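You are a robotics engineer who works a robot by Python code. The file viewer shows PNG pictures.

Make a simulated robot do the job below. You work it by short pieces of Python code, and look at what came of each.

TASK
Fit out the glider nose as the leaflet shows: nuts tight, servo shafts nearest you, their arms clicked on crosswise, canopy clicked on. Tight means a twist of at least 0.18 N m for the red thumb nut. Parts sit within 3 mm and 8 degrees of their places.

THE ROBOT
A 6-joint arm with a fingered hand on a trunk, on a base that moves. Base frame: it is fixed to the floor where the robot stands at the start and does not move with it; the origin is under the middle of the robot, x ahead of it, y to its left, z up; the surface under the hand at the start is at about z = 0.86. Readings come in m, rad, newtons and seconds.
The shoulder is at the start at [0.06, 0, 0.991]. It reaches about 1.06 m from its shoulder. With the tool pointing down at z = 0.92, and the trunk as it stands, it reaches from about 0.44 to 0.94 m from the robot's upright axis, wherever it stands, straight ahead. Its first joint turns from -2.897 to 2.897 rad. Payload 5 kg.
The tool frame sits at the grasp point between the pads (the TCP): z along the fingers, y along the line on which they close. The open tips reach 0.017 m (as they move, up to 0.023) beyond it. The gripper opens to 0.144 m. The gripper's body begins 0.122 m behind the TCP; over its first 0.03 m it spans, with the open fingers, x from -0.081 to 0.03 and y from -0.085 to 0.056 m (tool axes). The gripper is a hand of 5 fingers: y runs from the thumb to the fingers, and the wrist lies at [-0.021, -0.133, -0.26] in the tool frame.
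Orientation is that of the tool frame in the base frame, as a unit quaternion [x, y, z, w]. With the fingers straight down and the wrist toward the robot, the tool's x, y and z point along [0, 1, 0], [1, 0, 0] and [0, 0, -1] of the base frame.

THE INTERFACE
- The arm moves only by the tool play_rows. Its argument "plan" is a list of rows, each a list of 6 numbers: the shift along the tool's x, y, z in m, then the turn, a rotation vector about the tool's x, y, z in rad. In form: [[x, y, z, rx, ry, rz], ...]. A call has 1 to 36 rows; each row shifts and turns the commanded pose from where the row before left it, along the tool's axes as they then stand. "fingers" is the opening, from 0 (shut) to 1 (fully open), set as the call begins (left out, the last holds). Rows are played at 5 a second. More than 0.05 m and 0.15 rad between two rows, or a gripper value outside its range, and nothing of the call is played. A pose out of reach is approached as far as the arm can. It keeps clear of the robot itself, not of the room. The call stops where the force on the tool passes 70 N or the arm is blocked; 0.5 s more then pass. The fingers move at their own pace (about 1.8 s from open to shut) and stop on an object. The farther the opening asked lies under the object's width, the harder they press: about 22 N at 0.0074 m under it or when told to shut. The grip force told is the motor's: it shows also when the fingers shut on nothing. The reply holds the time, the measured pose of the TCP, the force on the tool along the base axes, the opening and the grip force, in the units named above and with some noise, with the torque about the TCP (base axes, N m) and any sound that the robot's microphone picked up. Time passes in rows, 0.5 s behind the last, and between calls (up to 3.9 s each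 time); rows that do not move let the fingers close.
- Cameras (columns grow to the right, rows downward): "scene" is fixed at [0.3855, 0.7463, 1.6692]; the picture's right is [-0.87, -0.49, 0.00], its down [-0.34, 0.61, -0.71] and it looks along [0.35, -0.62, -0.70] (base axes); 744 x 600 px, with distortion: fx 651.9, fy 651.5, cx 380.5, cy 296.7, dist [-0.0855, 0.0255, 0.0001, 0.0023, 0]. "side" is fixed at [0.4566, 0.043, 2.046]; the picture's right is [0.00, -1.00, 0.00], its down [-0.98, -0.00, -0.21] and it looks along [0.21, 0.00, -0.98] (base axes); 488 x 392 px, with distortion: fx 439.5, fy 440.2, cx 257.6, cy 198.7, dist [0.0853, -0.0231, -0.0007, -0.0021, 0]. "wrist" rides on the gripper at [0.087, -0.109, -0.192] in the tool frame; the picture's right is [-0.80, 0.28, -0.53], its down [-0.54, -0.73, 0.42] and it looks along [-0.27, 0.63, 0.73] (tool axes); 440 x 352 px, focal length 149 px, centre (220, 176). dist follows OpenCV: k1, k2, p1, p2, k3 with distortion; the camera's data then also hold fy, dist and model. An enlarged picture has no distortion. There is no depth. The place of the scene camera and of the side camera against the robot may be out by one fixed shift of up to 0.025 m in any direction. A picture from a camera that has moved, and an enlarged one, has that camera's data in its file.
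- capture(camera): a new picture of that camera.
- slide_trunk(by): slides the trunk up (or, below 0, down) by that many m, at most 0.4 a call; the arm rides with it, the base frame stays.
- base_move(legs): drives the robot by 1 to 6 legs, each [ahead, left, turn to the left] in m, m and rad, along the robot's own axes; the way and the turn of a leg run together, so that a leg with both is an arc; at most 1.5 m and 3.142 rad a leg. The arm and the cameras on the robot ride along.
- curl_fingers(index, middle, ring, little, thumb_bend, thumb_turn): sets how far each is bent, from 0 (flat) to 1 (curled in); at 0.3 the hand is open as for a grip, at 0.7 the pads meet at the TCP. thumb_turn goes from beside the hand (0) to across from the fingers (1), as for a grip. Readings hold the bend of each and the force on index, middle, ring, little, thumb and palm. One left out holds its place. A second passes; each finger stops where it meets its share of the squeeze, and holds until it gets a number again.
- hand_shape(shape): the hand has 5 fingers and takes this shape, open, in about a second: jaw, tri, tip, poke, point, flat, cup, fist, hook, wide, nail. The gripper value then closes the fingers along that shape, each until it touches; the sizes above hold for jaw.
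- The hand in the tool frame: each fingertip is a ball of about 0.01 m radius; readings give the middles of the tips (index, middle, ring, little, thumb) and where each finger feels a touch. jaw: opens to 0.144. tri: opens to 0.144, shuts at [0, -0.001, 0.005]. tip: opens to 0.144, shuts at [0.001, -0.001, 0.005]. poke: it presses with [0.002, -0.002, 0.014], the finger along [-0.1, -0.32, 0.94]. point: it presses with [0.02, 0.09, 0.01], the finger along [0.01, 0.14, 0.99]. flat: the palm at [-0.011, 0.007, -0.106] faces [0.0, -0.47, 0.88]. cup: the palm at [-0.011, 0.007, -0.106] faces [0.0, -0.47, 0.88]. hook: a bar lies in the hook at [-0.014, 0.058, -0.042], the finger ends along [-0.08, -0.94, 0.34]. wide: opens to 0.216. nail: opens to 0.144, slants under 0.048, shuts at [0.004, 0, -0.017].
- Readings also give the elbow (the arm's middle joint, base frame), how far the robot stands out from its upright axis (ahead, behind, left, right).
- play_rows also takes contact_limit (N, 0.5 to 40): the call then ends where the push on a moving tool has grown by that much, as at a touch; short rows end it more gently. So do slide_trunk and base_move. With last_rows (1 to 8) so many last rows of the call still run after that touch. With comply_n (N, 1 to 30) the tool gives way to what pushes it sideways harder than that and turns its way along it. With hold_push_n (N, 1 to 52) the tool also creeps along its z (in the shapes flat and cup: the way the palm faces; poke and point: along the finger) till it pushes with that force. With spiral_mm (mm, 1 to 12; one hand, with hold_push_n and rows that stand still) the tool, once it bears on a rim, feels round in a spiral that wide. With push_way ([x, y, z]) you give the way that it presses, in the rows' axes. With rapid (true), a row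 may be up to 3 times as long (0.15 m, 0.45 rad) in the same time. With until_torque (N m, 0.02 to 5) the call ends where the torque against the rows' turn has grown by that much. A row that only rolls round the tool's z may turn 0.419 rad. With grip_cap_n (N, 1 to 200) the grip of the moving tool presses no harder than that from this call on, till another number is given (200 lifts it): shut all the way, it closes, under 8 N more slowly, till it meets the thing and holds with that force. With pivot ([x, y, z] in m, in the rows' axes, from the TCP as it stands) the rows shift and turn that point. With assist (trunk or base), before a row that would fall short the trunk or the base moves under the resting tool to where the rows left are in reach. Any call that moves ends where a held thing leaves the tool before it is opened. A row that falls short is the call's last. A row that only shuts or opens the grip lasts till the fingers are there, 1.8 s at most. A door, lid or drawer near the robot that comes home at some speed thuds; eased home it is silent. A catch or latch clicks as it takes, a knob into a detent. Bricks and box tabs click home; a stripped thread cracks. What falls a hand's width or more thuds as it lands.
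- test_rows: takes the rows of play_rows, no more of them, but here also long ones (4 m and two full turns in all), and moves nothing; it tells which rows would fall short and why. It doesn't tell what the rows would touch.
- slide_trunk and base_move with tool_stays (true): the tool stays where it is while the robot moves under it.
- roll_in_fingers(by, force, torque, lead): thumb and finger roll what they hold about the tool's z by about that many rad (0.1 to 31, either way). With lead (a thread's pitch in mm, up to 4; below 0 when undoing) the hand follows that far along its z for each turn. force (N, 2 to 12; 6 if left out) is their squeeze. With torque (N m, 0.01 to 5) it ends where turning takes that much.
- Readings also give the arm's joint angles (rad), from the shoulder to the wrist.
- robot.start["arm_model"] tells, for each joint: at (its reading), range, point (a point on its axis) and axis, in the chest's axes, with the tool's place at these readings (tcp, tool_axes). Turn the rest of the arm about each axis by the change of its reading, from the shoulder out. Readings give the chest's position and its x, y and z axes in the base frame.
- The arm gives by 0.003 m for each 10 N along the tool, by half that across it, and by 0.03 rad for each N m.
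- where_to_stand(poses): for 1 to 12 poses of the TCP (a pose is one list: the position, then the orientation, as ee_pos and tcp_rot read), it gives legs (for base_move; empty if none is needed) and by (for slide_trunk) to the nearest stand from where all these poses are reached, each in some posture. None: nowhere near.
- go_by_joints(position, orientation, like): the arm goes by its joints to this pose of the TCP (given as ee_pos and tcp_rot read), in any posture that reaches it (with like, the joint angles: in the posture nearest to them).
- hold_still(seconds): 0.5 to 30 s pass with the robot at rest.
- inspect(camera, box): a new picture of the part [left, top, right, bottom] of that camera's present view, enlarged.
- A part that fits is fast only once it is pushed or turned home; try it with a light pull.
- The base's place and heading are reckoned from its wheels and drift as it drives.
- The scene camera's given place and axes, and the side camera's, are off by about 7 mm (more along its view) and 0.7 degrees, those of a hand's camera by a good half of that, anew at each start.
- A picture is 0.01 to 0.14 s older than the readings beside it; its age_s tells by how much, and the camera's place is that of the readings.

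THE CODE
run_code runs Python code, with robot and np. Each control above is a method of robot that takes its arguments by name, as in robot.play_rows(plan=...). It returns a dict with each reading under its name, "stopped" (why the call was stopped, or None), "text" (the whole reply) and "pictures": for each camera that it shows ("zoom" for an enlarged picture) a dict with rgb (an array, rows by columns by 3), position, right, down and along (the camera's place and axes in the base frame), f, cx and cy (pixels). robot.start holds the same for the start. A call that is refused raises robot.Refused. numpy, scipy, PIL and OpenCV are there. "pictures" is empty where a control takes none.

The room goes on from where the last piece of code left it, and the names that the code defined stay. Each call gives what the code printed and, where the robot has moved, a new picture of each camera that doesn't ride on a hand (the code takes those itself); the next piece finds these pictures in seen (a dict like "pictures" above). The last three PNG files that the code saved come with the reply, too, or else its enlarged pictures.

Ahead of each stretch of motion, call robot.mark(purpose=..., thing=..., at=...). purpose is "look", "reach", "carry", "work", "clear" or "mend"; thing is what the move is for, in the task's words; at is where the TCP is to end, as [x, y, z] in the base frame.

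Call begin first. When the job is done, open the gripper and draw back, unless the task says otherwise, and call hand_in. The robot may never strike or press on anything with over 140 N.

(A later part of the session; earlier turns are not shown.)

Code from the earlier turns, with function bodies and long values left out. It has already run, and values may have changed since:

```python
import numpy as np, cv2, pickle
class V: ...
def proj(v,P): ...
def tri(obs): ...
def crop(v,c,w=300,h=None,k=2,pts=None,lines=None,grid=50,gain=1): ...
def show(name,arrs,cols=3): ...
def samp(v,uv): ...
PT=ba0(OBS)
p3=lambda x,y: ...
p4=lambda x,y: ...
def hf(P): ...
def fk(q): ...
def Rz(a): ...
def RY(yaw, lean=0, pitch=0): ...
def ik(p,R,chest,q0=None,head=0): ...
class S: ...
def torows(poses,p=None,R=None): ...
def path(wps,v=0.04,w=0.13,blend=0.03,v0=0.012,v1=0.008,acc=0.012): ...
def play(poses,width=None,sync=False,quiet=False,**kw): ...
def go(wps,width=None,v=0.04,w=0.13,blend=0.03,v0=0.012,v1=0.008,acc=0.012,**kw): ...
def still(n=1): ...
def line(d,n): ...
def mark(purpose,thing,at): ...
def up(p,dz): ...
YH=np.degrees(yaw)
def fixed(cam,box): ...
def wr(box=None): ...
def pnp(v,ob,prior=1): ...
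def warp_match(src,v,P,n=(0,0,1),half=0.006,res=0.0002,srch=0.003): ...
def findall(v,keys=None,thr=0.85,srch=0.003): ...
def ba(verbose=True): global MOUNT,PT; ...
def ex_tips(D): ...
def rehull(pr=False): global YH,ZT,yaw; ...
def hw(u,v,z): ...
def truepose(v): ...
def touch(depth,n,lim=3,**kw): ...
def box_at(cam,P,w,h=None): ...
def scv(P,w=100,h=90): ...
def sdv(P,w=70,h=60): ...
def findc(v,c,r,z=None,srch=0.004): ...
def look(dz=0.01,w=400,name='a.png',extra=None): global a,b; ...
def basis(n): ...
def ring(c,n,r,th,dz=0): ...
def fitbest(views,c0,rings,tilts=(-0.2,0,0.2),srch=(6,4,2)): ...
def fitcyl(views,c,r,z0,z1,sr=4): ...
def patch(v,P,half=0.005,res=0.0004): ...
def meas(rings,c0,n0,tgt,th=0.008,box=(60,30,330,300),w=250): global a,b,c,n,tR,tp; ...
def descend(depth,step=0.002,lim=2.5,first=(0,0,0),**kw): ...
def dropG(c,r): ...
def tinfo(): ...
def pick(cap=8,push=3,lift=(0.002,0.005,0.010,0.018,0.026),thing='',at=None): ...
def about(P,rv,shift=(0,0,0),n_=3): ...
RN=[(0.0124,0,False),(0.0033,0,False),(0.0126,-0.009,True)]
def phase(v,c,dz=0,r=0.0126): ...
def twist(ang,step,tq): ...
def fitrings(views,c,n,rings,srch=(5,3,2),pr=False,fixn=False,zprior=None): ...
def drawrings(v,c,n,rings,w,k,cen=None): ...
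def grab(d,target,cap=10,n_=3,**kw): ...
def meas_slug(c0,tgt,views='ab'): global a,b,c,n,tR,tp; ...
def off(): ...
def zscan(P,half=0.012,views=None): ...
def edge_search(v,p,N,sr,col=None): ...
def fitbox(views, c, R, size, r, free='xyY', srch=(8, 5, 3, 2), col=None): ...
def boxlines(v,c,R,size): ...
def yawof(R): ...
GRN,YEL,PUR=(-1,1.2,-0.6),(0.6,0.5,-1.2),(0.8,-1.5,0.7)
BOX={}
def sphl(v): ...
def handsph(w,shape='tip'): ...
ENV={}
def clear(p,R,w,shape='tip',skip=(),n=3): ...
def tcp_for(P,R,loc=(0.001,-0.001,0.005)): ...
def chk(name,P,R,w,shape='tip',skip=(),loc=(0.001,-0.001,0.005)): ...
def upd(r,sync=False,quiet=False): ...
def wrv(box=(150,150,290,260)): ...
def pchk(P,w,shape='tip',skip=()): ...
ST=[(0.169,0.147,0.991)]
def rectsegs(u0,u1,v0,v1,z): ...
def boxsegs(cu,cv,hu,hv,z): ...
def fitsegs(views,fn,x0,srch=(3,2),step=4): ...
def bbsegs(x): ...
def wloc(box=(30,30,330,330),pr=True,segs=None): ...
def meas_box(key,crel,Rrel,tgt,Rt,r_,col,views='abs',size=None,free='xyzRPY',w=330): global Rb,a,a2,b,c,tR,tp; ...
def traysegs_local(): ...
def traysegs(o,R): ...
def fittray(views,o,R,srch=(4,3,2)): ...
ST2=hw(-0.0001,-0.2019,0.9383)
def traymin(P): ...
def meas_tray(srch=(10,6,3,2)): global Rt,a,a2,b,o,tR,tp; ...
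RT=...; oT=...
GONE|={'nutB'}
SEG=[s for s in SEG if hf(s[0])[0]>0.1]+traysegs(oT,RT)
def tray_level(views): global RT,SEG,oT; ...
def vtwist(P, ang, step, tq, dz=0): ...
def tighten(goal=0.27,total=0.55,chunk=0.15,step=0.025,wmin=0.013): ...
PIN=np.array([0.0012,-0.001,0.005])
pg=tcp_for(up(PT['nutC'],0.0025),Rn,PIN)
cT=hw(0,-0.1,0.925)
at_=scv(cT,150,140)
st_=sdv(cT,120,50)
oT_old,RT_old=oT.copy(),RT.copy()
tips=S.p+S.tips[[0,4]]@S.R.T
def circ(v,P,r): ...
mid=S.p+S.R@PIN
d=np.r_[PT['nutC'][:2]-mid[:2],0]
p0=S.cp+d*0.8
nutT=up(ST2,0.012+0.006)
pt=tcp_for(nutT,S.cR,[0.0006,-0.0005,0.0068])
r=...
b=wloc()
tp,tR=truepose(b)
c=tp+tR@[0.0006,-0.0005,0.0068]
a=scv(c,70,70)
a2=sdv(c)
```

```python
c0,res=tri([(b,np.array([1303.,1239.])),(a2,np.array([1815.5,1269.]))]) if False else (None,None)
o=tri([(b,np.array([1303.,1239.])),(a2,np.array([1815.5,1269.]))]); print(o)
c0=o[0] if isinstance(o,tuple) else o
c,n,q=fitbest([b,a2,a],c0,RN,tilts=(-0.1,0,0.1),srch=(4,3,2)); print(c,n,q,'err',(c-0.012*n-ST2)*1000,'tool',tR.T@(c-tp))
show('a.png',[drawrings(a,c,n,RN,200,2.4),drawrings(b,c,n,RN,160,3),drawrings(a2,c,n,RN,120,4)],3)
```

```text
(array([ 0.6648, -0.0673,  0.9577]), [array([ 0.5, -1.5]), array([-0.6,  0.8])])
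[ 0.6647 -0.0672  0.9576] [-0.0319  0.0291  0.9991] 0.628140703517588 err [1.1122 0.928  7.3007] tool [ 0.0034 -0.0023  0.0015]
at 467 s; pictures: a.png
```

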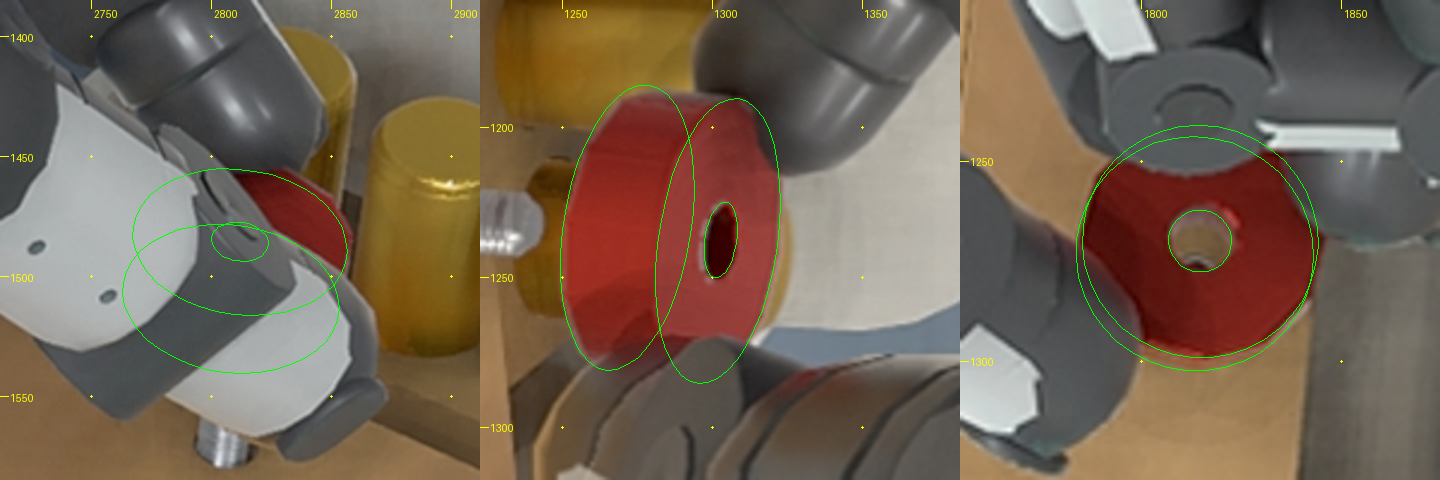

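```python
mark('carry','red thumb nut for the rear tray stud',up(S.p,-0.017))
crel=tR.T@(c-tp); nrel=tR.T@n
err=c-0.012*n-ST2
r=play(about(c-0.012*n,np.cross(n,[0,0,1])*0.9,[-err[0],-err[1],-0.0055],3)); tinfo()
def measnut(c0,n0=(0,0,1.),w=200):
    global a,b,a2,c,n,tp,tR
    b=wloc(); tp,tR=truepose(b); a=scv(c0,70,70); a2=sdv(c0)
    c,n,q=fitbest([b,a2,a],c0,RN,tilts=(-0.07,0,0.07),srch=(5,3,2)); e=c-0.012*n-ST2; print(c,n,q,'err',e*1000,'tool',tR.T@(c-tp))
    show('a.png',[drawrings(a,c,n,RN,200,2.4),crop(b,proj(b,c)-[30,0],200,k=2.4,gain=1.3,pts=[proj(b,ST2),proj(b,c),proj(b,c-0.012*n)],lines=[proj(b,s) for s in SEG]),drawrings(a2,c,n,RN,120,4)],3); return e
err=measnut(up(ST2,0.0138))
```

```text
t 467.6 p [ 0.6657 -0.0689  0.9613] err mm [-1.1 -0.5  2.8] rot [-4.  3. -1.] F [0.2, -0.1, 0.0] T [0.01, -0.03, -0.02] w 0.0208 g 3.8 ff [3.4, 0.0, 0.1, 0.1, 3.2, 0.0] stop None ['touch: [[0.0021, 0.0118, 0.0046], -, -, -, [0.0015, -0.013, 0.0069]]', "joints allow a turn about the tool's z of: [1.222, -2.618]"]
  tips [[0.0012, 0.0202, 0.0051], [0.0005, -0.0225, 0.0039]]
wloc pts 4 edge 288 good 238 dx [-2.1  2.  -1.2 -5.4 -6.5  2.5] sd [0.08 0.08 0.12] tool-reading [-0.3 -0.7 -3.8] tool-cmd [-1.4 -1.2 -0.9]
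[ 0.6643 -0.0693  0.9529] [-0.0158  0.0142  0.9998] 0.6148491879350348 err [ 0.4722 -0.9841  2.5698] tool [ 0.0023 -0.0007  0.0042]
at 468 s; pictures: scene, side, a.png
```

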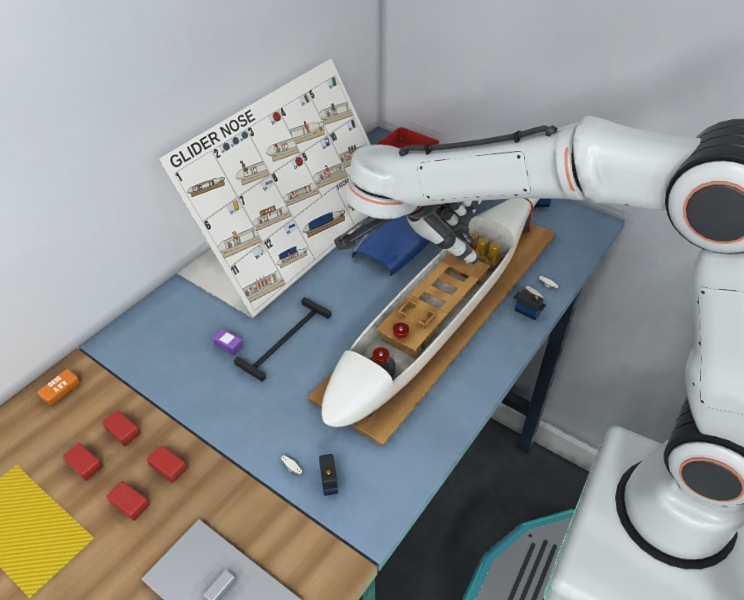

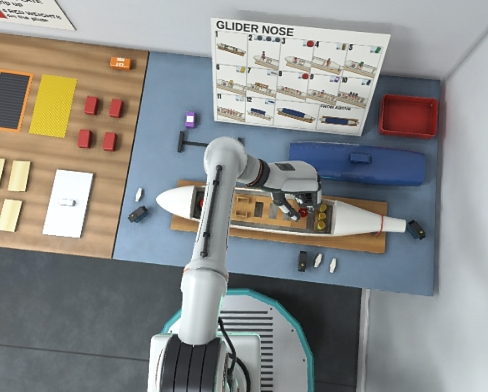

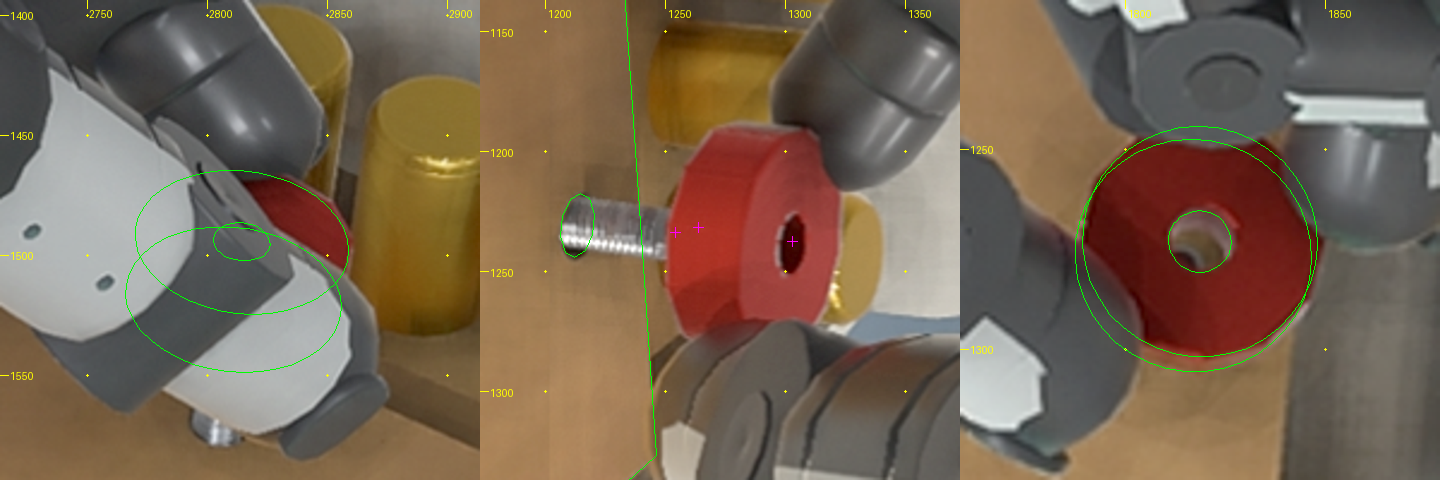

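```python
r=descend(0.0135,0.0015,2.8,first=(-0.0004,0.0007,0)); tinfo(); print(r.get('touch'))
err=measnut(up(ST2,0.003))
```

```text
t 470.1 p [ 0.6653 -0.0689  0.9481] err mm [0. 0. 0.] rot [0. 0. 0.] F [-1.2, 0.0, 0.7] T [-0.05, 0.02, -0.01] w 0.0195 g 5.0 ff [4.1, 0.1, 0.0, 0.0, 4.9, 0.0] stop stopped in row 9: the force on the tool changed by as much as was asked; the commanded pose now lies on the row's line, as far along as the tool got ['touch: [[0.002, 0.0127, 0.0049], -, -, -, [0.0002, -0.0129, 0.0064]]', "joints allow a turn about the tool's z of: [1.222, -2.618]", "stopped in row 9: the force on the tool changed by as much as was asked; the commanded pose now lies on the row's line, as far along as the tool got"]
  tips [[0.0004, 0.0188, 0.006], [-0.0004, -0.0215, 0.0036]]
[[0.002, 0.0127, 0.0049], None, None, None, [0.0002, -0.0129, 0.0064]]
wloc pts 2 edge 282 good 175 dx [-0.4  1.  -5.  -7.  12.8 -1.7] sd [0.08 0.08 0.23] tool-reading [-0.6 -0.7 -3.1] tool-cmd [-1.7 -1.9 -3.1]
[ 0.6638 -0.0682  0.9411] [-0.0061  0.0224  0.9997] 0.5207373271889401 err [-0.161   0.0695 -9.1572] tool [ 0.0024 -0.0016  0.0031]
at 470 s; pictures: scene, side, a.png
```

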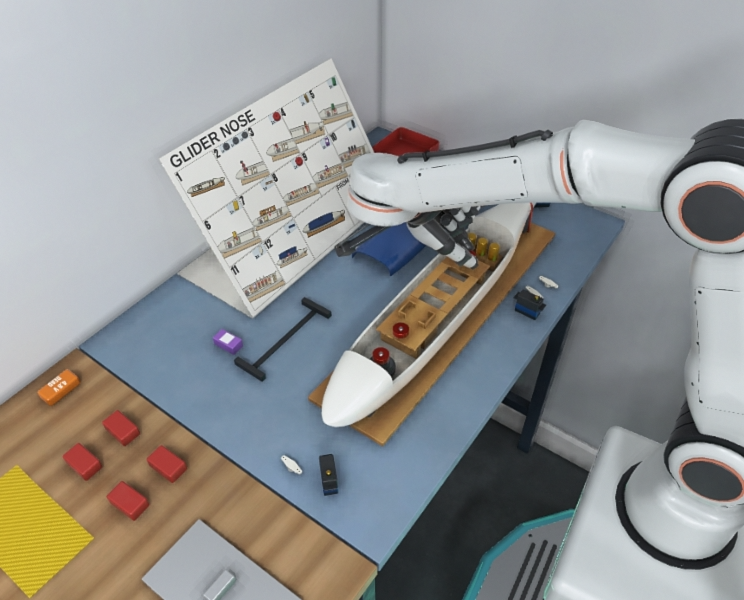

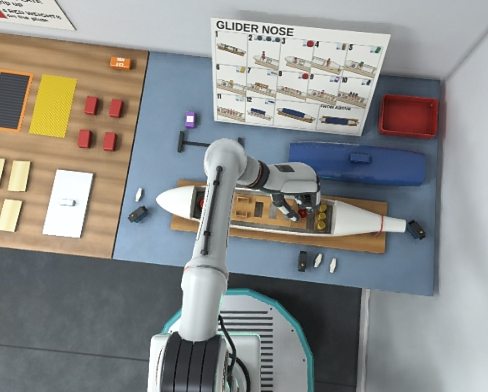

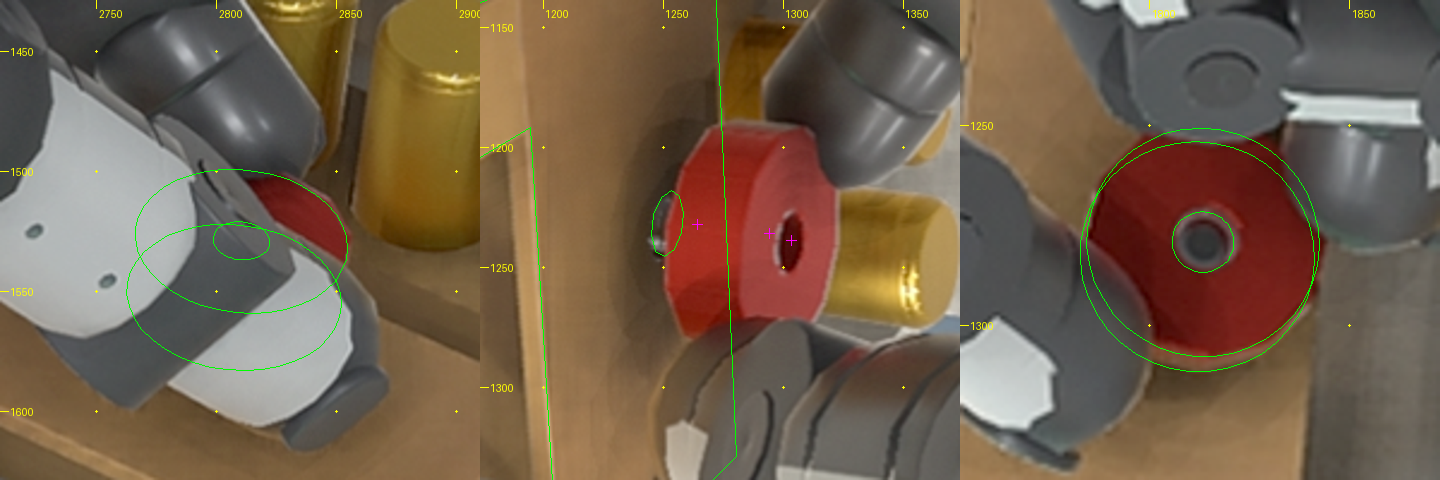

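```python
ENV['slugs']=(hw(0,-0.253,0.92),Rz(YH),np.array([0.068,0.021,0.035]))
Rg=RY(12,2,0); cen=np.array([0.0033,-0.0015,-0.017]); OFF=np.array([0.0008,0.0008,0.0006])
pn=np.r_[ST2[:2],0.9388]-Rg@cen+OFF; print(pn, clear(pn,Rg,0.029,'nail',skip=('hull',)), clear(pn,RY(-15,2),0.02,'nail',skip=('hull',)))
for y in (12,0,-12): print(ik(pn,RY(y,2),np.array(ST[0]))[0].round(2))
mark('reach','red thumb nut on the rear tray stud',pn)
r=play(still(2),width=0.034,grip_cap_n=200,quiet=True)
P=path([(up(S.cp,0.022),S.cR),(np.r_[pn[:2],0.972],RY(-25,-18)),(np.r_[pn[:2],0.964],Rg)],v0=0.006,blend=0.008); ok=pchk(P,0.034,skip=('hull',))
r=play(P)
r=robot.hand_shape(shape='nail'); upd(r)
r=play(still(1),width=0.029); tinfo()
b=wloc(); tp,tR=truepose(b); c=up(ST2,0.003); a=scv(c,100,90); a2=sdv(c)
print('centre err',((S.p+S.R@cen)-ST2)[:2]*1000,((tp+tR@cen)-ST2)[:2]*1000)
tips=S.p+S.tips[[0,4]]@S.R.T
show('a.png',[crop(a,proj(a,c),400,k=1.5,gain=1.3,lines=[circ(a,t,0.0098) for t in tips]),crop(b,proj(b,c),400,k=1.5,gain=1.3,lines=[proj(b,s) for s in SEG],pts=[proj(b,c)])],2)
```

```text
[ 0.6668 -0.07    0.9223] [(18, 'slugs', 14), (25, 'tail', 40), (70, 'canopy', 5)] [(21, 'tail', 43), (22, 'slugs', 26), (70, 'canopy', 6)]
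[ 0.72 -0.    2.07  0.49  0.96 -1.63]
[ 0.68 -0.07  2.15  0.49  0.78 -1.34]
[ 0.63 -0.12  2.2   0.4   0.62 -0.97]
rows 15 clear ((11, 'slugs', 0), 0) every row is in reach
t 475.9 p [ 0.6653 -0.0718  0.9632] err mm [-1.5 -1.8 -0.8] rot [-5.  0. -2.] F [-0.1, 0.2, -0.4] T [0.0, -0.01, 0.0] w 0.0338 g 0.0 ff [0.1, 0.1, 0.1, 0.0, 0.0, 0.0] stop None ["joints allow a turn about the tool's z of: [0.524, -1.222]"]
t 476.8 p [ 0.6652 -0.0719  0.9634] err mm [-1.6 -1.9 -0.6] rot [-6. -1. -3.] F [-0.3, 0.6, 0.1] T [-0.02, 0.0, 0.01] w 0.1382 g 0.0 ff [0.0, 0.0, 0.1, 0.0, 0.1, 0.0] stop None []
t 479.8 p [ 0.6652 -0.0719  0.9634] err mm [-1.6 -1.9 -0.6] rot [-6. -1. -3.] F [-0.4, 0.0, 0.4] T [0.01, -0.03, 0.02] w 0.0273 g 0.0 ff [0.1, 0.0, 0.0, 0.0, 0.1, 0.0] stop None ['mean force: [0.1, -0.09, 0.1]', "joints allow a turn about the tool's z of: [0.524, -1.222]"]
  tips [[0.0028, 0.0242, -0.0161], [0.0038, -0.0256, -0.0182]]
wloc pts 38 edge 437 good 327 dx [-0.4  1.1  0.8 -0.5  2.2 -2.8] sd [0.03 0.05 0.05] tool-reading [ 0.5  1.3 -0.7] tool-cmd [-1.2 -0.6 -1.3]
centre err [-0.8629 -0.9546] [-0.3666  0.305 ]
at 480 s; pictures: scene, side, a.png
```

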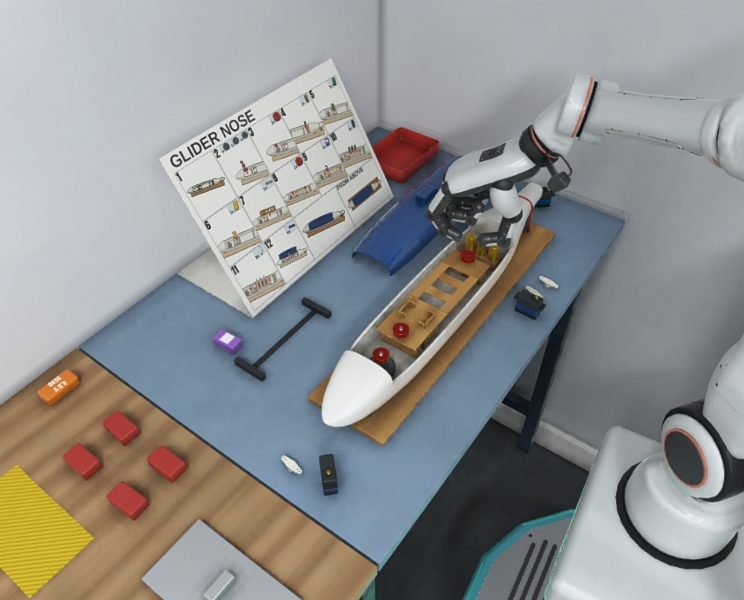

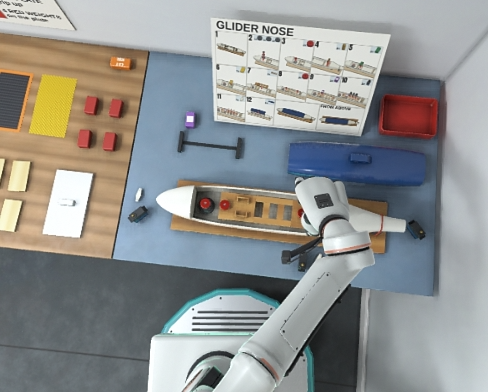

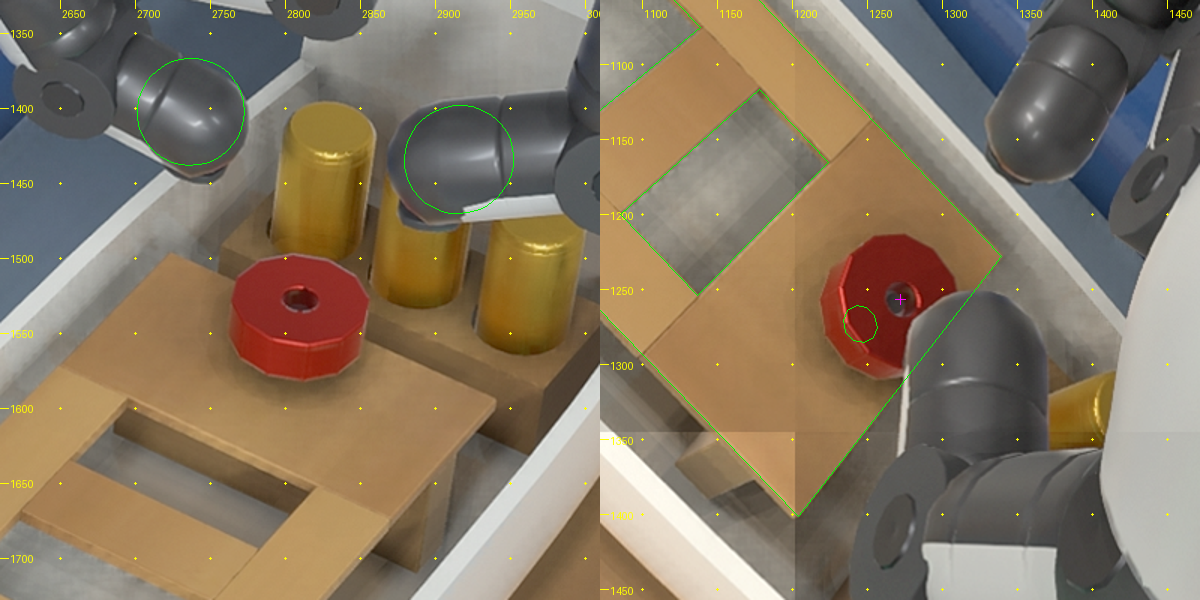

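```python
p0=S.cp+[-0.0005,-0.0004,0]
r=go([(np.r_[p0[:2],0.95],S.cR),(np.r_[p0[:2],0.9230],S.cR)],v=0.01,blend=0.003,v0=0.006,v1=0.003); tinfo(); print(r.get('touch'))
mark('work','red thumb nut on the rear tray stud',S.p)
r=robot.roll_in_fingers(by=21,lead=0.1,torque=0.09,force=7); upd(r); print(r['text'])
b=wloc(); tp,tR=truepose(b); c=up(ST2,0.0); a=scv(c)
show('a.png',[crop(a,proj(a,c),300,k=2,gain=1.3),crop(b,proj(b,c),300,k=2,gain=1.3)],2)
```

```text
t 481.4 p [ 0.6665 -0.0712  0.9221] err mm [ 0.2 -0.8 -0.9] rot [-6. -1. -3.] F [0.1, 0.5, 0.9] T [0.01, -0.03, -0.03] w 0.028 g 0.1 ff [0.3, 0.1, 0.0, 0.0, 0.1, 0.1] stop None ['touch: [[0.0085, 0.0198, -0.0047], -, -, -, -]', "joints allow a turn about the tool's z of: [0.524, -1.396]"]
  tips [[0.0034, 0.0251, -0.0155], [0.0038, -0.0256, -0.0182]]
[[0.0085, 0.0198, -0.0047], None, None, None, None]
t 542.6 p [ 0.6665 -0.0711  0.922 ] err mm [ 0.2 -0.7 -1. ] rot [-6. -1. -3.] F [0.9, -0.3, -0.6] T [-0.04, 0.0, -0.03] w 0.0299 g 0.1 ff [0.0, 0.0, 0.0, 0.0, 0.0, 0.0] stop the twist at the wrist rose to the torque asked for ['mean force: [0.44, -0.09, 0.33]', 'fingers rolled: 20.071', 'strokes: 30', 'stopped: the twist at the wrist rose to the torque asked for']
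t: 542.6
ee_pos: [0.665, -0.0706, 0.922]
tcp_rot: [0.63, 0.776, 0.009, -0.011]
ft_force: [0.9, -0.3, -0.6]
mean force: [0.44, -0.09, 0.33]
ft_torque: [-0.04, 0.0, -0.03]
grip_width: 0.0299
gripper_force: 0.1
shape: nail
bend: [0.71, 0.92, 0.94, 0.96, 0.48, 1.0]
finger forces: [0.0, 0.0, 0.0, 0.0, 0.0, 0.0]
fingertips: [[0.0039, 0.0253, -0.0157], [-0.0124, -0.004, -0.0663], [-0.0349, -0.0088, -0.0769], [-0.051, -0.0113, -0.0875], [0.0025, -0.0278, -0.0182]]
joint angles: [0.724, -0.009, 0.0, 2.082, 0.497, 0.953, -1.628]
elbow: [0.253, 0.1253, 1.3449]
trunk travel left (down, up): [-0.4, 0.19]
robot x, y, heading: [0.1654, 0.1515, 0.003]
stands out: [0.579, 0.319, 0.319, 0.336]
chest position: [0.1683, 0.1467, 0.991]
chest axes: [[1.0, 0.0026, -0.0005], [-0.0026, 1.0, 0.0002], [0.0005, -0.0002, 1.0]]
fingers rolled: 20.071
strokes: 30
stopped: the twist at the wrist rose to the torque asked for
wloc pts 31 edge 460 good 259 dx [-1.5  1.3  1.2  1.   0.2 -0.4] sd [0.03 0.05 0.04] tool-reading [-1.7  0.9 -0.7] tool-cmd [-1.5  0.2 -1.7]
at 543 s; pictures: scene, side, a.png
```

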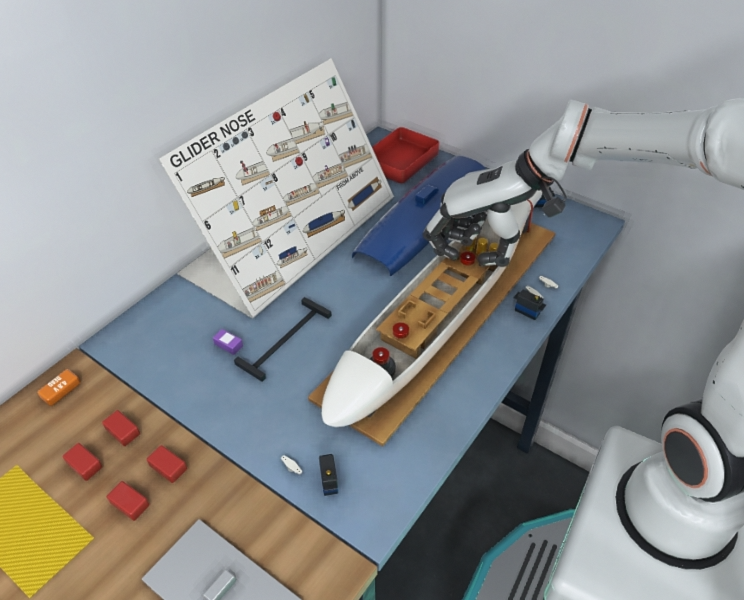

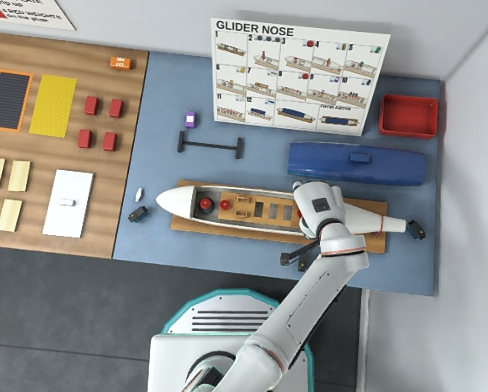

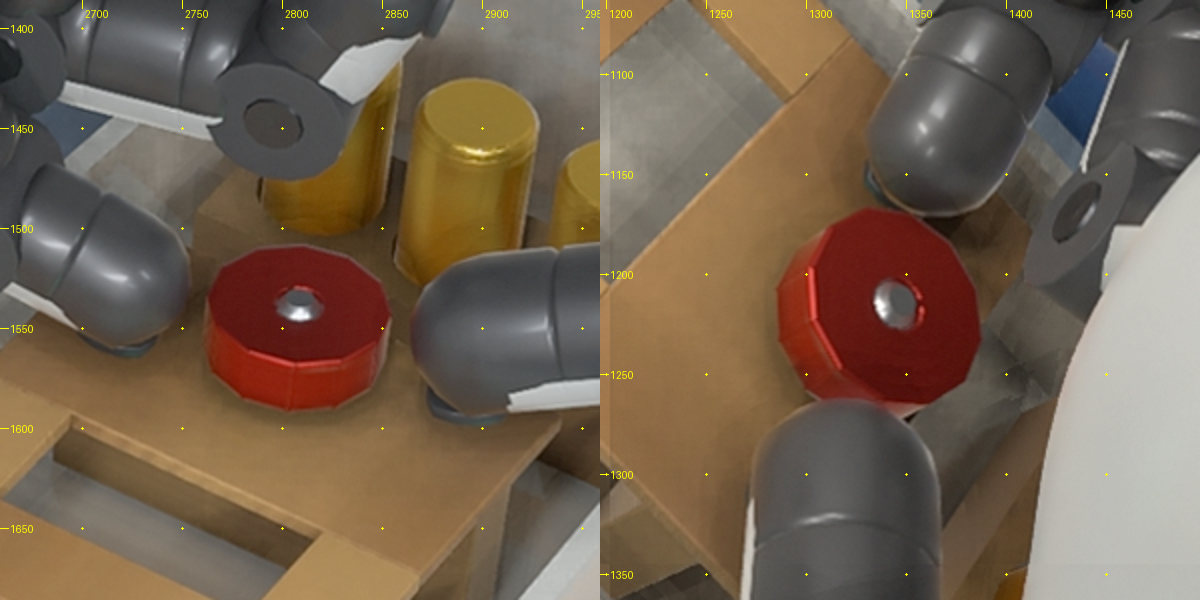

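```python
rel=tR.T@(np.r_[ST2[:2],0.9373]-tp); rel2=S.R.T@(np.r_[ST2[:2],0.9388]-S.p); print(rel,rel2)
NUTC=np.array([0.0033,-0.0015,-0.017]); d=(rel+rel2)/2-NUTC; d[2]=0.0013; print(d)
a_old=a
r=play([(S.cp+S.cR@(d*[0.7,0.7,1]),S.cR)]*3,width=0,grip_cap_n=22); tinfo(); print(r.get('touch'))
if r['grip_width']>0.017: tighten(0.265,0.5,0.15,0.025)
b=wloc(); tp,tR=truepose(b); c=up(ST2,-0.001); a=scv(c)
show('a.png',[crop(a_old,proj(a,c),200,k=3,gain=1.5),crop(a,proj(a,c),200,k=3,gain=1.5)],2)
```

```text
[ 0.0023 -0.0005 -0.0159] [ 0.0035 -0.0019 -0.0167]
[-0.0004  0.0003  0.0013]
t 543.7 p [ 0.6658 -0.0708  0.9196] err mm [-0.8 -0.2 -2.1] rot [-6. -1. -4.] F [-0.2, -1.6, -1.1] T [0.06, -0.04, -0.08] w 0.0218 g 21.7 ff [15.4, 0.0, 0.0, 0.0, 14.9, 0.0] stop None ['mean force: [0.76, -0.41, 1.19]', 'touch: [[0.0061, 0.0125, -0.0174], -, -, -, [0.0023, -0.0145, -0.0193]]', "joints allow a turn about the tool's z of: [0.524, -1.396]"]
  tips [[0.0042, 0.0185, -0.0168], [0.0035, -0.0216, -0.0191]]
[[0.0061, 0.0125, -0.0174], None, None, None, [0.0023, -0.0145, -0.0193]]
t 545.4 p [ 0.6654 -0.0704  0.9199] err mm [-0.8  0.5 -1.8] rot [ 1. -5.  1.] F [2.5, 0.3, -0.9] T [0.0, 0.03, 0.03] w 0.0192 g 21.6 ff [19.4, 0.0, 0.1, 0.0, 16.9, 0.0] stop None ['touch: [[0.005, 0.0111, -0.017], -, -, -, [0.0009, -0.0133, -0.0188]]', "joints allow a turn about the tool's z of: [0.349, -1.396]"]
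   turned 0.15 yaw 3.5 tips [[0.0051, 0.0187, -0.017], [0.0028, -0.0208, -0.0191]] touch [[0.005, 0.0111, -0.017], None, None, None, [0.0009, -0.0133, -0.0188]]
t 546.8 p [ 0.6662 -0.0721  0.919 ] err mm [ 0.4 -1.  -2.7] rot [ 2. -1.  3.] F [3.8, 0.2, 1.4] T [-0.04, 0.05, 0.11] w 0.019 g 22.2 ff [19.9, 0.1, 0.0, 0.0, 16.7, 0.1] stop None ['touch: [[0.0038, 0.011, -0.0166], -, -, -, [0.0007, -0.0126, -0.0191]]', "joints allow a turn about the tool's z of: [0.175, -1.571]"]
   turned 0.15 yaw -5.0 tips [[0.0051, 0.0187, -0.017], [0.0012, -0.0209, -0.0188]] touch [[0.0038, 0.011, -0.0166], None, None, None, [0.0007, -0.0126, -0.0191]]
t 548.2 p [ 0.6639 -0.0732  0.9208] err mm [-1.5 -2.  -0.9] rot [-1. -1.  2.] F [3.8, -0.9, -0.1] T [0.02, 0.02, 0.2] w 0.0177 g 21.6 ff [21.9, 0.1, 0.0, 0.0, 18.2, 0.1] stop None ['touch: [[0.0025, 0.0116, -0.016], -, -, -, [0.0033, -0.0121, -0.0183]]', "joints allow a turn about the tool's z of: [0.0, -1.745]"]
   turned 0.15 yaw -13.6 tips [[0.0052, 0.0184, -0.0154], [0.0004, -0.0214, -0.0177]] touch [[0.0025, 0.0116, -0.016], None, None, None, [0.0033, -0.0121, -0.0183]]
t 550.3 p [ 0.6651 -0.0735  0.9189] err mm [ 0.1 -2.2 -2.8] rot [-3. -6. -0.] F [-1.4, -1.4, 1.3] T [0.04, -0.04, 0.27] w 0.0194 g 21.8 ff [20.2, 0.1, 0.0, 0.0, 22.3, 0.0] stop stopped in row 6: the torque grew by the amount asked; the commanded pose is now the measured one ['touch: [[0.0035, 0.011, -0.0175], -, -, -, [0.0029, -0.0139, -0.0188]]', "joints allow a turn about the tool's z of: [0.0, 0.0]", 'stopped in row 6: the torque grew by the amount asked; the commanded pose is now the measured one']
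   turned 0.124 yaw -20.9 tips [[0.0049, 0.0178, -0.0171], [0.002, -0.0216, -0.0192]] touch [[0.0035, 0.011, -0.0175], None, None, None, [0.0029, -0.0139, -0.0188]]
wloc pts 32 edge 293 good 225 dx [-0.2 -0.4  1.   4.3 -0.1 -1.2] sd [0.03 0.07 0.05] tool-reading [-0.5  1.5  0.4] tool-cmd [-0.5 -0.7 -2.4]
at 550 s; pictures: scene, side, a.png
```

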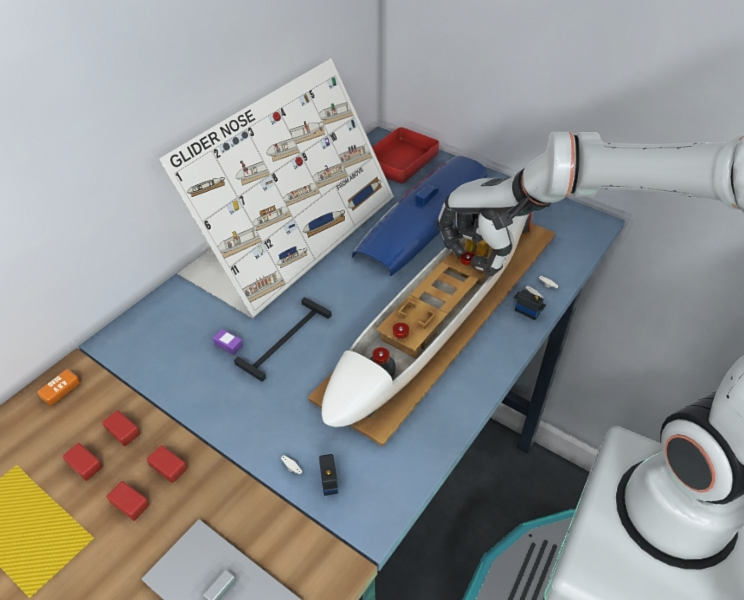

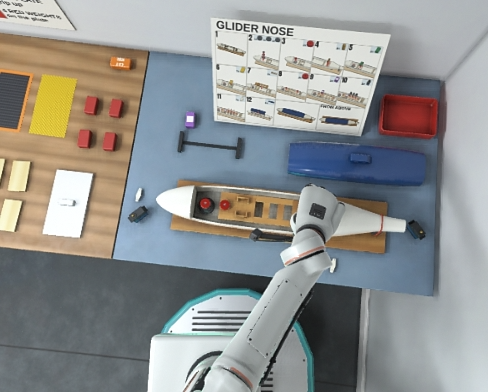

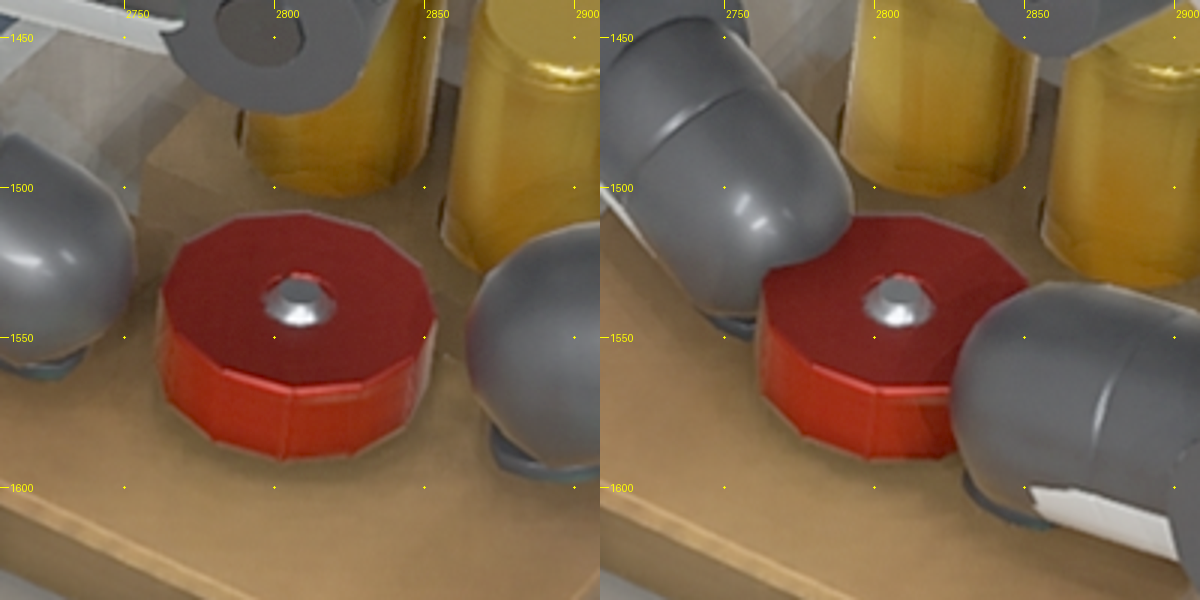

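```python
lf=ENV['leaflet']; 
v=fixed('scene',[215,130,400,320]); 
Pc=np.array([0.975,0.0,0.94])
def lfrect(v,c,hx,hy,res=0.00025):
    ex=lf[1][:,0]; ey=lf[1][:,1]
    if ey[2]>0: ey=-ey
    A,B=np.meshgrid(np.arange(-hx,hx,res),np.arange(-hy,hy,res)); P=c+A[...,None]*ex+B[...,None]*ey
    return np.clip(samp(v,proj(v,P)),0,255).astype(np.uint8)
im=lfrect(v,lf[0]+np.where(lf[1][2,1]>0,-1,1)*lf[1][:,1]*0.055,0.21,0.095,0.00028)
from PIL import Image
Image.fromarray(im).save('a.png')
cr=BOX['rec'][0]
for l in (0,-5,-10,-15):
    chk('rec %d'%l,up(cr,0.0075),RY(-2.7,l),0.056,skip=('rec',))
```

```text
rec 0 [(5, 'leaflet', 43), (6, 'strutL', 12), (50, 'table', 0)] ['0.000 e1.53 w0.57 r0.2']
rec -5 [(6, 'strutL', 12), (11, 'leaflet', 43), (51, 'table', 0)] ['0.000 e1.51 w0.63 r0.3']
rec -10 [(6, 'strutL', 12), (18, 'leaflet', 43), (52, 'table', 0)] ['0.000 e1.48 w0.69 r0.4']
rec -15 [(6, 'strutL', 12), (25, 'leaflet', 43), (53, 'table', 0)] ['0.000 e1.46 w0.76 r0.4']
at 550 s; pictures: a.png
```

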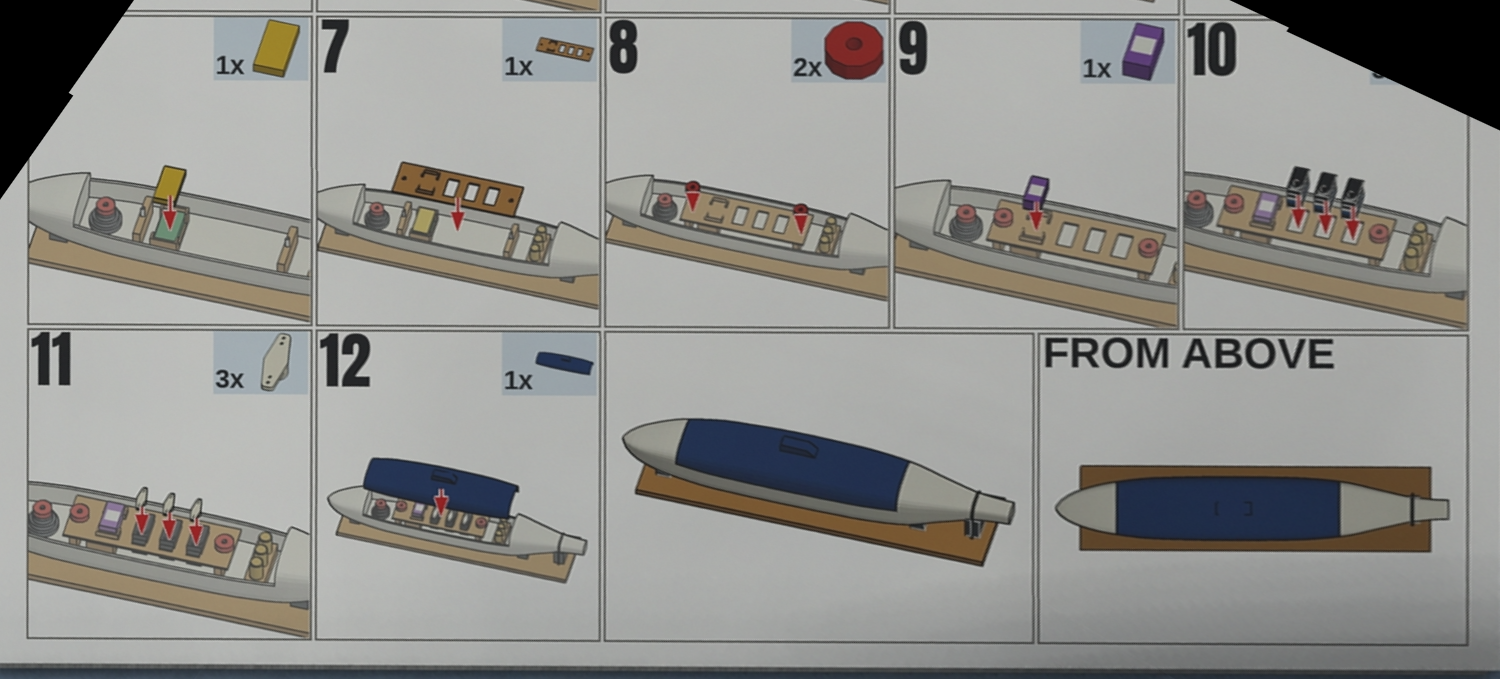

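```python
mark('clear','red thumb nut on the rear tray stud',[0.74,0.08,1.0])
r=play(still(2),width=0.03,grip_cap_n=200,quiet=True)
Rr=RY(-2.7,-10); pg=tcp_for(up(cr,0.0068),Rr,[0.0005,-0.0005,0.005])+[0.0008,0.0008,0.001]; print(pg)
P=path([(up(S.cp,0.045),S.cR),(np.array([0.74,0.08,1.0]),RY(-8,-6))],v0=0.006); pchk(P,0.03,'nail',skip=('hull',))
r=play(P)
r=robot.hand_shape(shape='tip'); upd(r,quiet=True)
mark('reach','purple receiver',pg)
P=path([(np.array([0.90,0.225,0.98]),Rr),(up(pg,0.06),Rr),(up(pg,0.03),Rr)]); ok=pchk(P,0.056,skip=('rec',))
if ok: r=play(P,width=0.056); tinfo()
b=wloc(); tp,tR=truepose(b); a=scv(cr,80,70); a2=sdv(cr)
c,Rb,_,q=fitbox([a,b,a2],cr,BOX['rec'][1],BOX['rec'][2],0.002,'xyY',col=PUR); print(c,np.degrees(np.arctan2(Rb[1,0],Rb[0,0])),q,'tool',tR.T@(c-tp))
show('a.png',[crop(v,proj(v,c),360,k=1.6,gain=1.3,lines=boxlines(v,c,Rb,BOX['rec'][2])) for v in (a,b)],2)
```

```text
[0.9468 0.2424 0.8802]
rows 9 clear ((21, 'slugs', 2), 0) every row is in reach
t 554.4 p [0.7399 0.0769 0.9962] err mm [-0.1 -3.1 -3.8] rot [ 2. -2. -9.] F [0.0, 0.6, 0.0] T [-0.01, 0.0, -0.02] w 0.03 g 0.1 ff [0.0, 0.0, 0.0, 0.0, 0.0, 0.0] stop None ["joints allow a turn about the tool's z of: [2.618, -2.094]"]
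rows 11 clear ((28, 'strutL', 12), 10) every row is in reach
t 558.6 p [0.9489 0.2382 0.9082] err mm [ 2.1 -4.2 -2. ] rot [ -6.  -6. -12.] F [-0.3, 0.1, 0.5] T [0.02, 0.02, -0.01] w 0.0552 g 0.0 ff [0.0, 0.0, 0.1, 0.0, 0.1, 0.1] stop None ["joints allow a turn about the tool's z of: [1.396, -1.571]"]
  tips [[-0.0003, 0.0379, 0.0058], [0.0002, -0.0396, 0.0046]]
wloc pts 10 edge 141 good 92 dx [ 0.7  2.7  0.8 -6.2  0.9 -2.3] sd [0.39 0.14 0.4 ] tool-reading [ 1.2  1.3 -1. ] tool-cmd [ 3.3 -2.9 -3. ]
[0.9455 0.2413 0.8674] -2.64724965514996 0.9795081967213115 tool [ 0.0088 -0.005   0.0389]
at 559 s; pictures: scene, side, a.png
```

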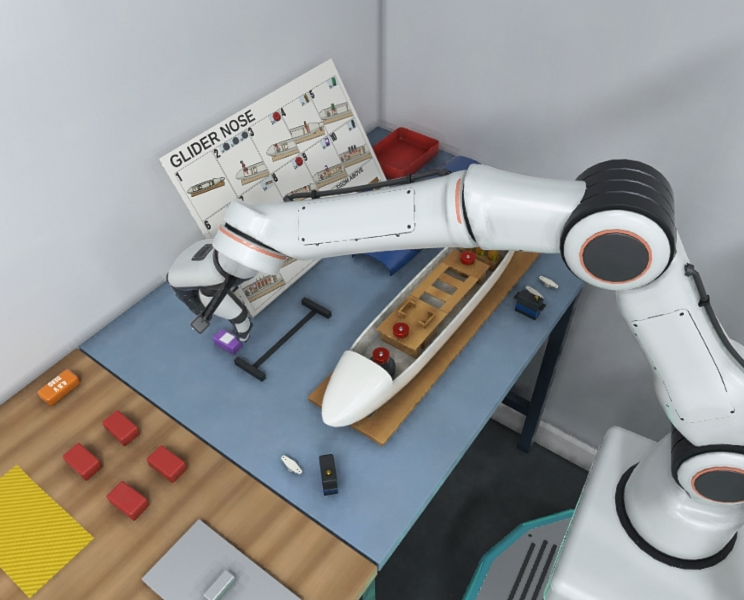

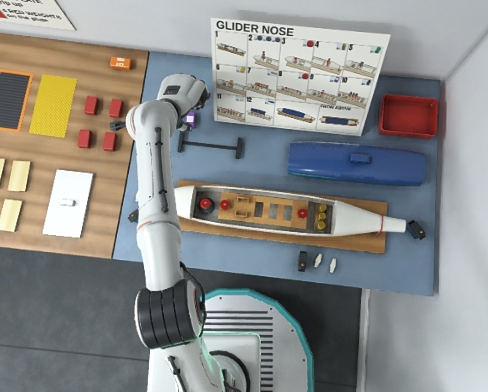

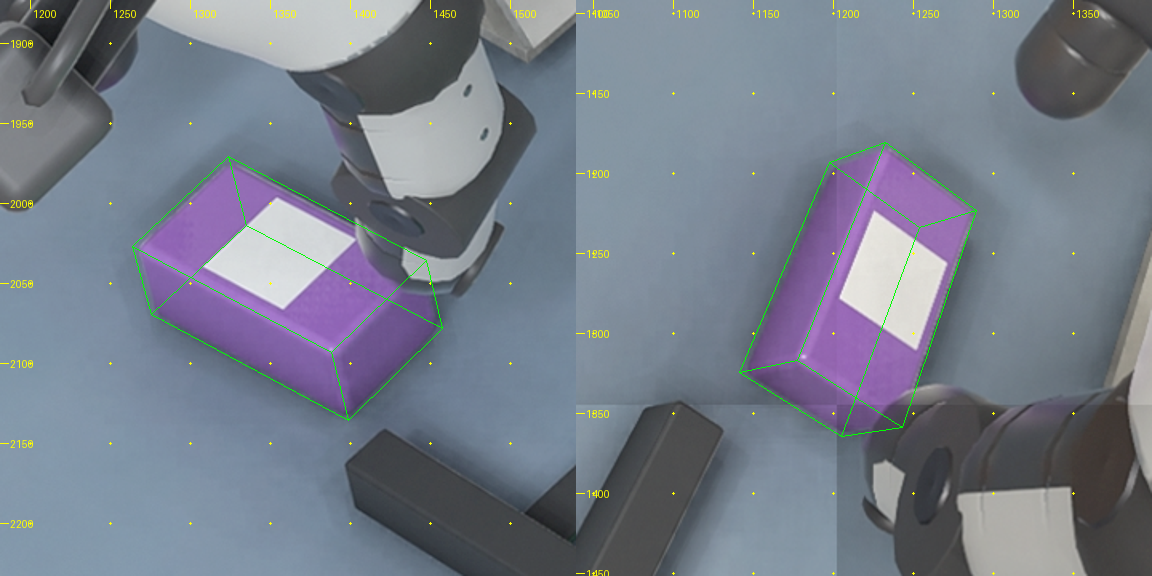

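```python
S.cp=S.p.copy(); S.cR=S.R.copy()
PINB=np.array([0.0003,0.0,0.005])
d=up(cr,0.0066)-(tp+tR@PINB); print(d)
p1=S.cp+d
r=go([(p1+[0,0,0.016],Rr),(p1,Rr)],v=0.01,blend=0.004,v0=0.007,v1=0.003); tinfo(); print(r.get('touch'))
r=play(still(2),width=0,grip_cap_n=9); tinfo(); print(r.get('touch'))
RECT=oT+RT@[0.0442,0,0]; print(RECT)
Rt_=RY(YH,-10)
pt=S.cp+(up(RECT,0.0089)-cr)
mark('carry','purple receiver',pt)
r=play([(up(S.cp,z),S.cR) for z in (0.002,0.006,0.014,0.026)]); tinfo(); print(r.get('touch'))
if r['grip_width']>0.035:
    dropG(cr,0.03); GONE.add('rec') if isinstance(GONE,set) else None; ENV.pop('rec')
    P=path([(S.cp+[-0.01,-0.005,0.07],S.cR),(np.array([0.78,0.13,0.995]),Rt_),(up(pt,0.045),Rt_),(up(pt,0.015),Rt_)],v=0.035,v0=0.015); ok=pchk(P,0.044,skip=('hull',))
    if ok: r=play(P); tinfo(); print(r.get('touch'))
    Rtar=Rz(YH)
    err,rv=meas_box('rec',Rr.T@(cr-(p1+ (tp-S.cp if False else 0)))*0+PINB+Rr.T@[0,0,-0.0066],Rr.T@BOX['rec'][1],RECT,Rtar,0.002,PUR)
```

```text
[-0.0046  0.0024 -0.0283]
t 559.9 p [0.944  0.2402 0.8789] err mm [-0.3 -0.4 -1. ] rot [0. 3. 4.] F [0.7, -0.7, 0.0] T [-0.02, 0.0, 0.04] w 0.0552 g 0.1 ff [0.0, 0.1, 0.0, 0.0, 0.0, 0.0] stop None ["joints allow a turn about the tool's z of: [1.571, -1.571]"]
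  tips [[-0.0003, 0.0379, 0.0058], [0.0002, -0.0396, 0.0046]]
None
t 561.6 p [0.9441 0.2403 0.8789] err mm [-0.2 -0.3 -1. ] rot [-1.  2.  4.] F [-0.1, 0.0, 0.6] T [0.01, 0.02, -0.01] w 0.04 g 9.0 ff [7.4, 0.1, 0.0, 0.0, 7.3, 0.0] stop None ['mean force: [-0.03, 0.12, 0.08]', 'touch: [[0.0004, 0.0205, 0.0059], -, -, -, [-0.0006, -0.023, 0.0038]]', "joints allow a turn about the tool's z of: [1.571, -1.571]"]
  tips [[-0.0007, 0.0273, 0.0045], [0.0, -0.0323, 0.0033]]
[[0.0004, 0.0205, 0.0059], None, None, None, [-0.0006, -0.023, 0.0038]]
[0.6809 0.0884 0.9253]
t 562.9 p [0.9444 0.2409 0.906 ] err mm [0.1 0.3 0.1] rot [0. 1. 4.] F [-0.1, 0.4, -0.8] T [0.03, 0.0, -0.01] w 0.0403 g 9.0 ff [7.3, 0.1, 0.0, 0.1, 7.3, 0.1] stop None ['touch: [[0.0001, 0.0205, 0.0058], -, -, -, [-0.0003, -0.0226, 0.0037]]', "joints allow a turn about the tool's z of: [1.396, -1.571]"]
  tips [[-0.0007, 0.0273, 0.0045], [0.0, -0.0323, 0.0033]]
[[0.0001, 0.0205, 0.0058], None, None, None, [-0.0003, -0.0226, 0.0037]]
rows 14 clear ((36, 'leaflet', 43), 0) every row is in reach
t 566.9 p [0.6827 0.0865 0.9607] err mm [ 3.  -1.2 -1.1] rot [2. 5. 7.] F [-0.1, 0.7, -0.6] T [0.01, 0.02, 0.01] w 0.0403 g 8.9 ff [7.4, 0.1, 0.0, 0.0, 7.3, 0.0] stop None ['touch: [[-0.0004, 0.0204, 0.0057], -, -, -, [0.0001, -0.0224, 0.0041]]', "joints allow a turn about the tool's z of: [3.84, 0.0]"]
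  tips [[-0.0007, 0.0273, 0.0045], [0.0, -0.0323, 0.0033]]
[[-0.0004, 0.0204, 0.0057], None, None, None, [0.0001, -0.0224, 0.0041]]
wloc pts 21 edge 177 good 115 dx [-0.9  1.2 -0.  -0.5  1.8 -1.6] sd [0.05 0.1  0.06] tool-reading [-0.3  2.1 -0.2] tool-cmd [ 2.7  0.9 -1.2]
c [0.6812 0.0885 0.9503] q 0.99 tool [ 0.0015 -0.0011  0.0102] rot deg [ 0.14 -0.38 -0.03] bottom err mm [ 0.41  0.12 16.1 ]
at 567 s; pictures: scene, side, a.png
```

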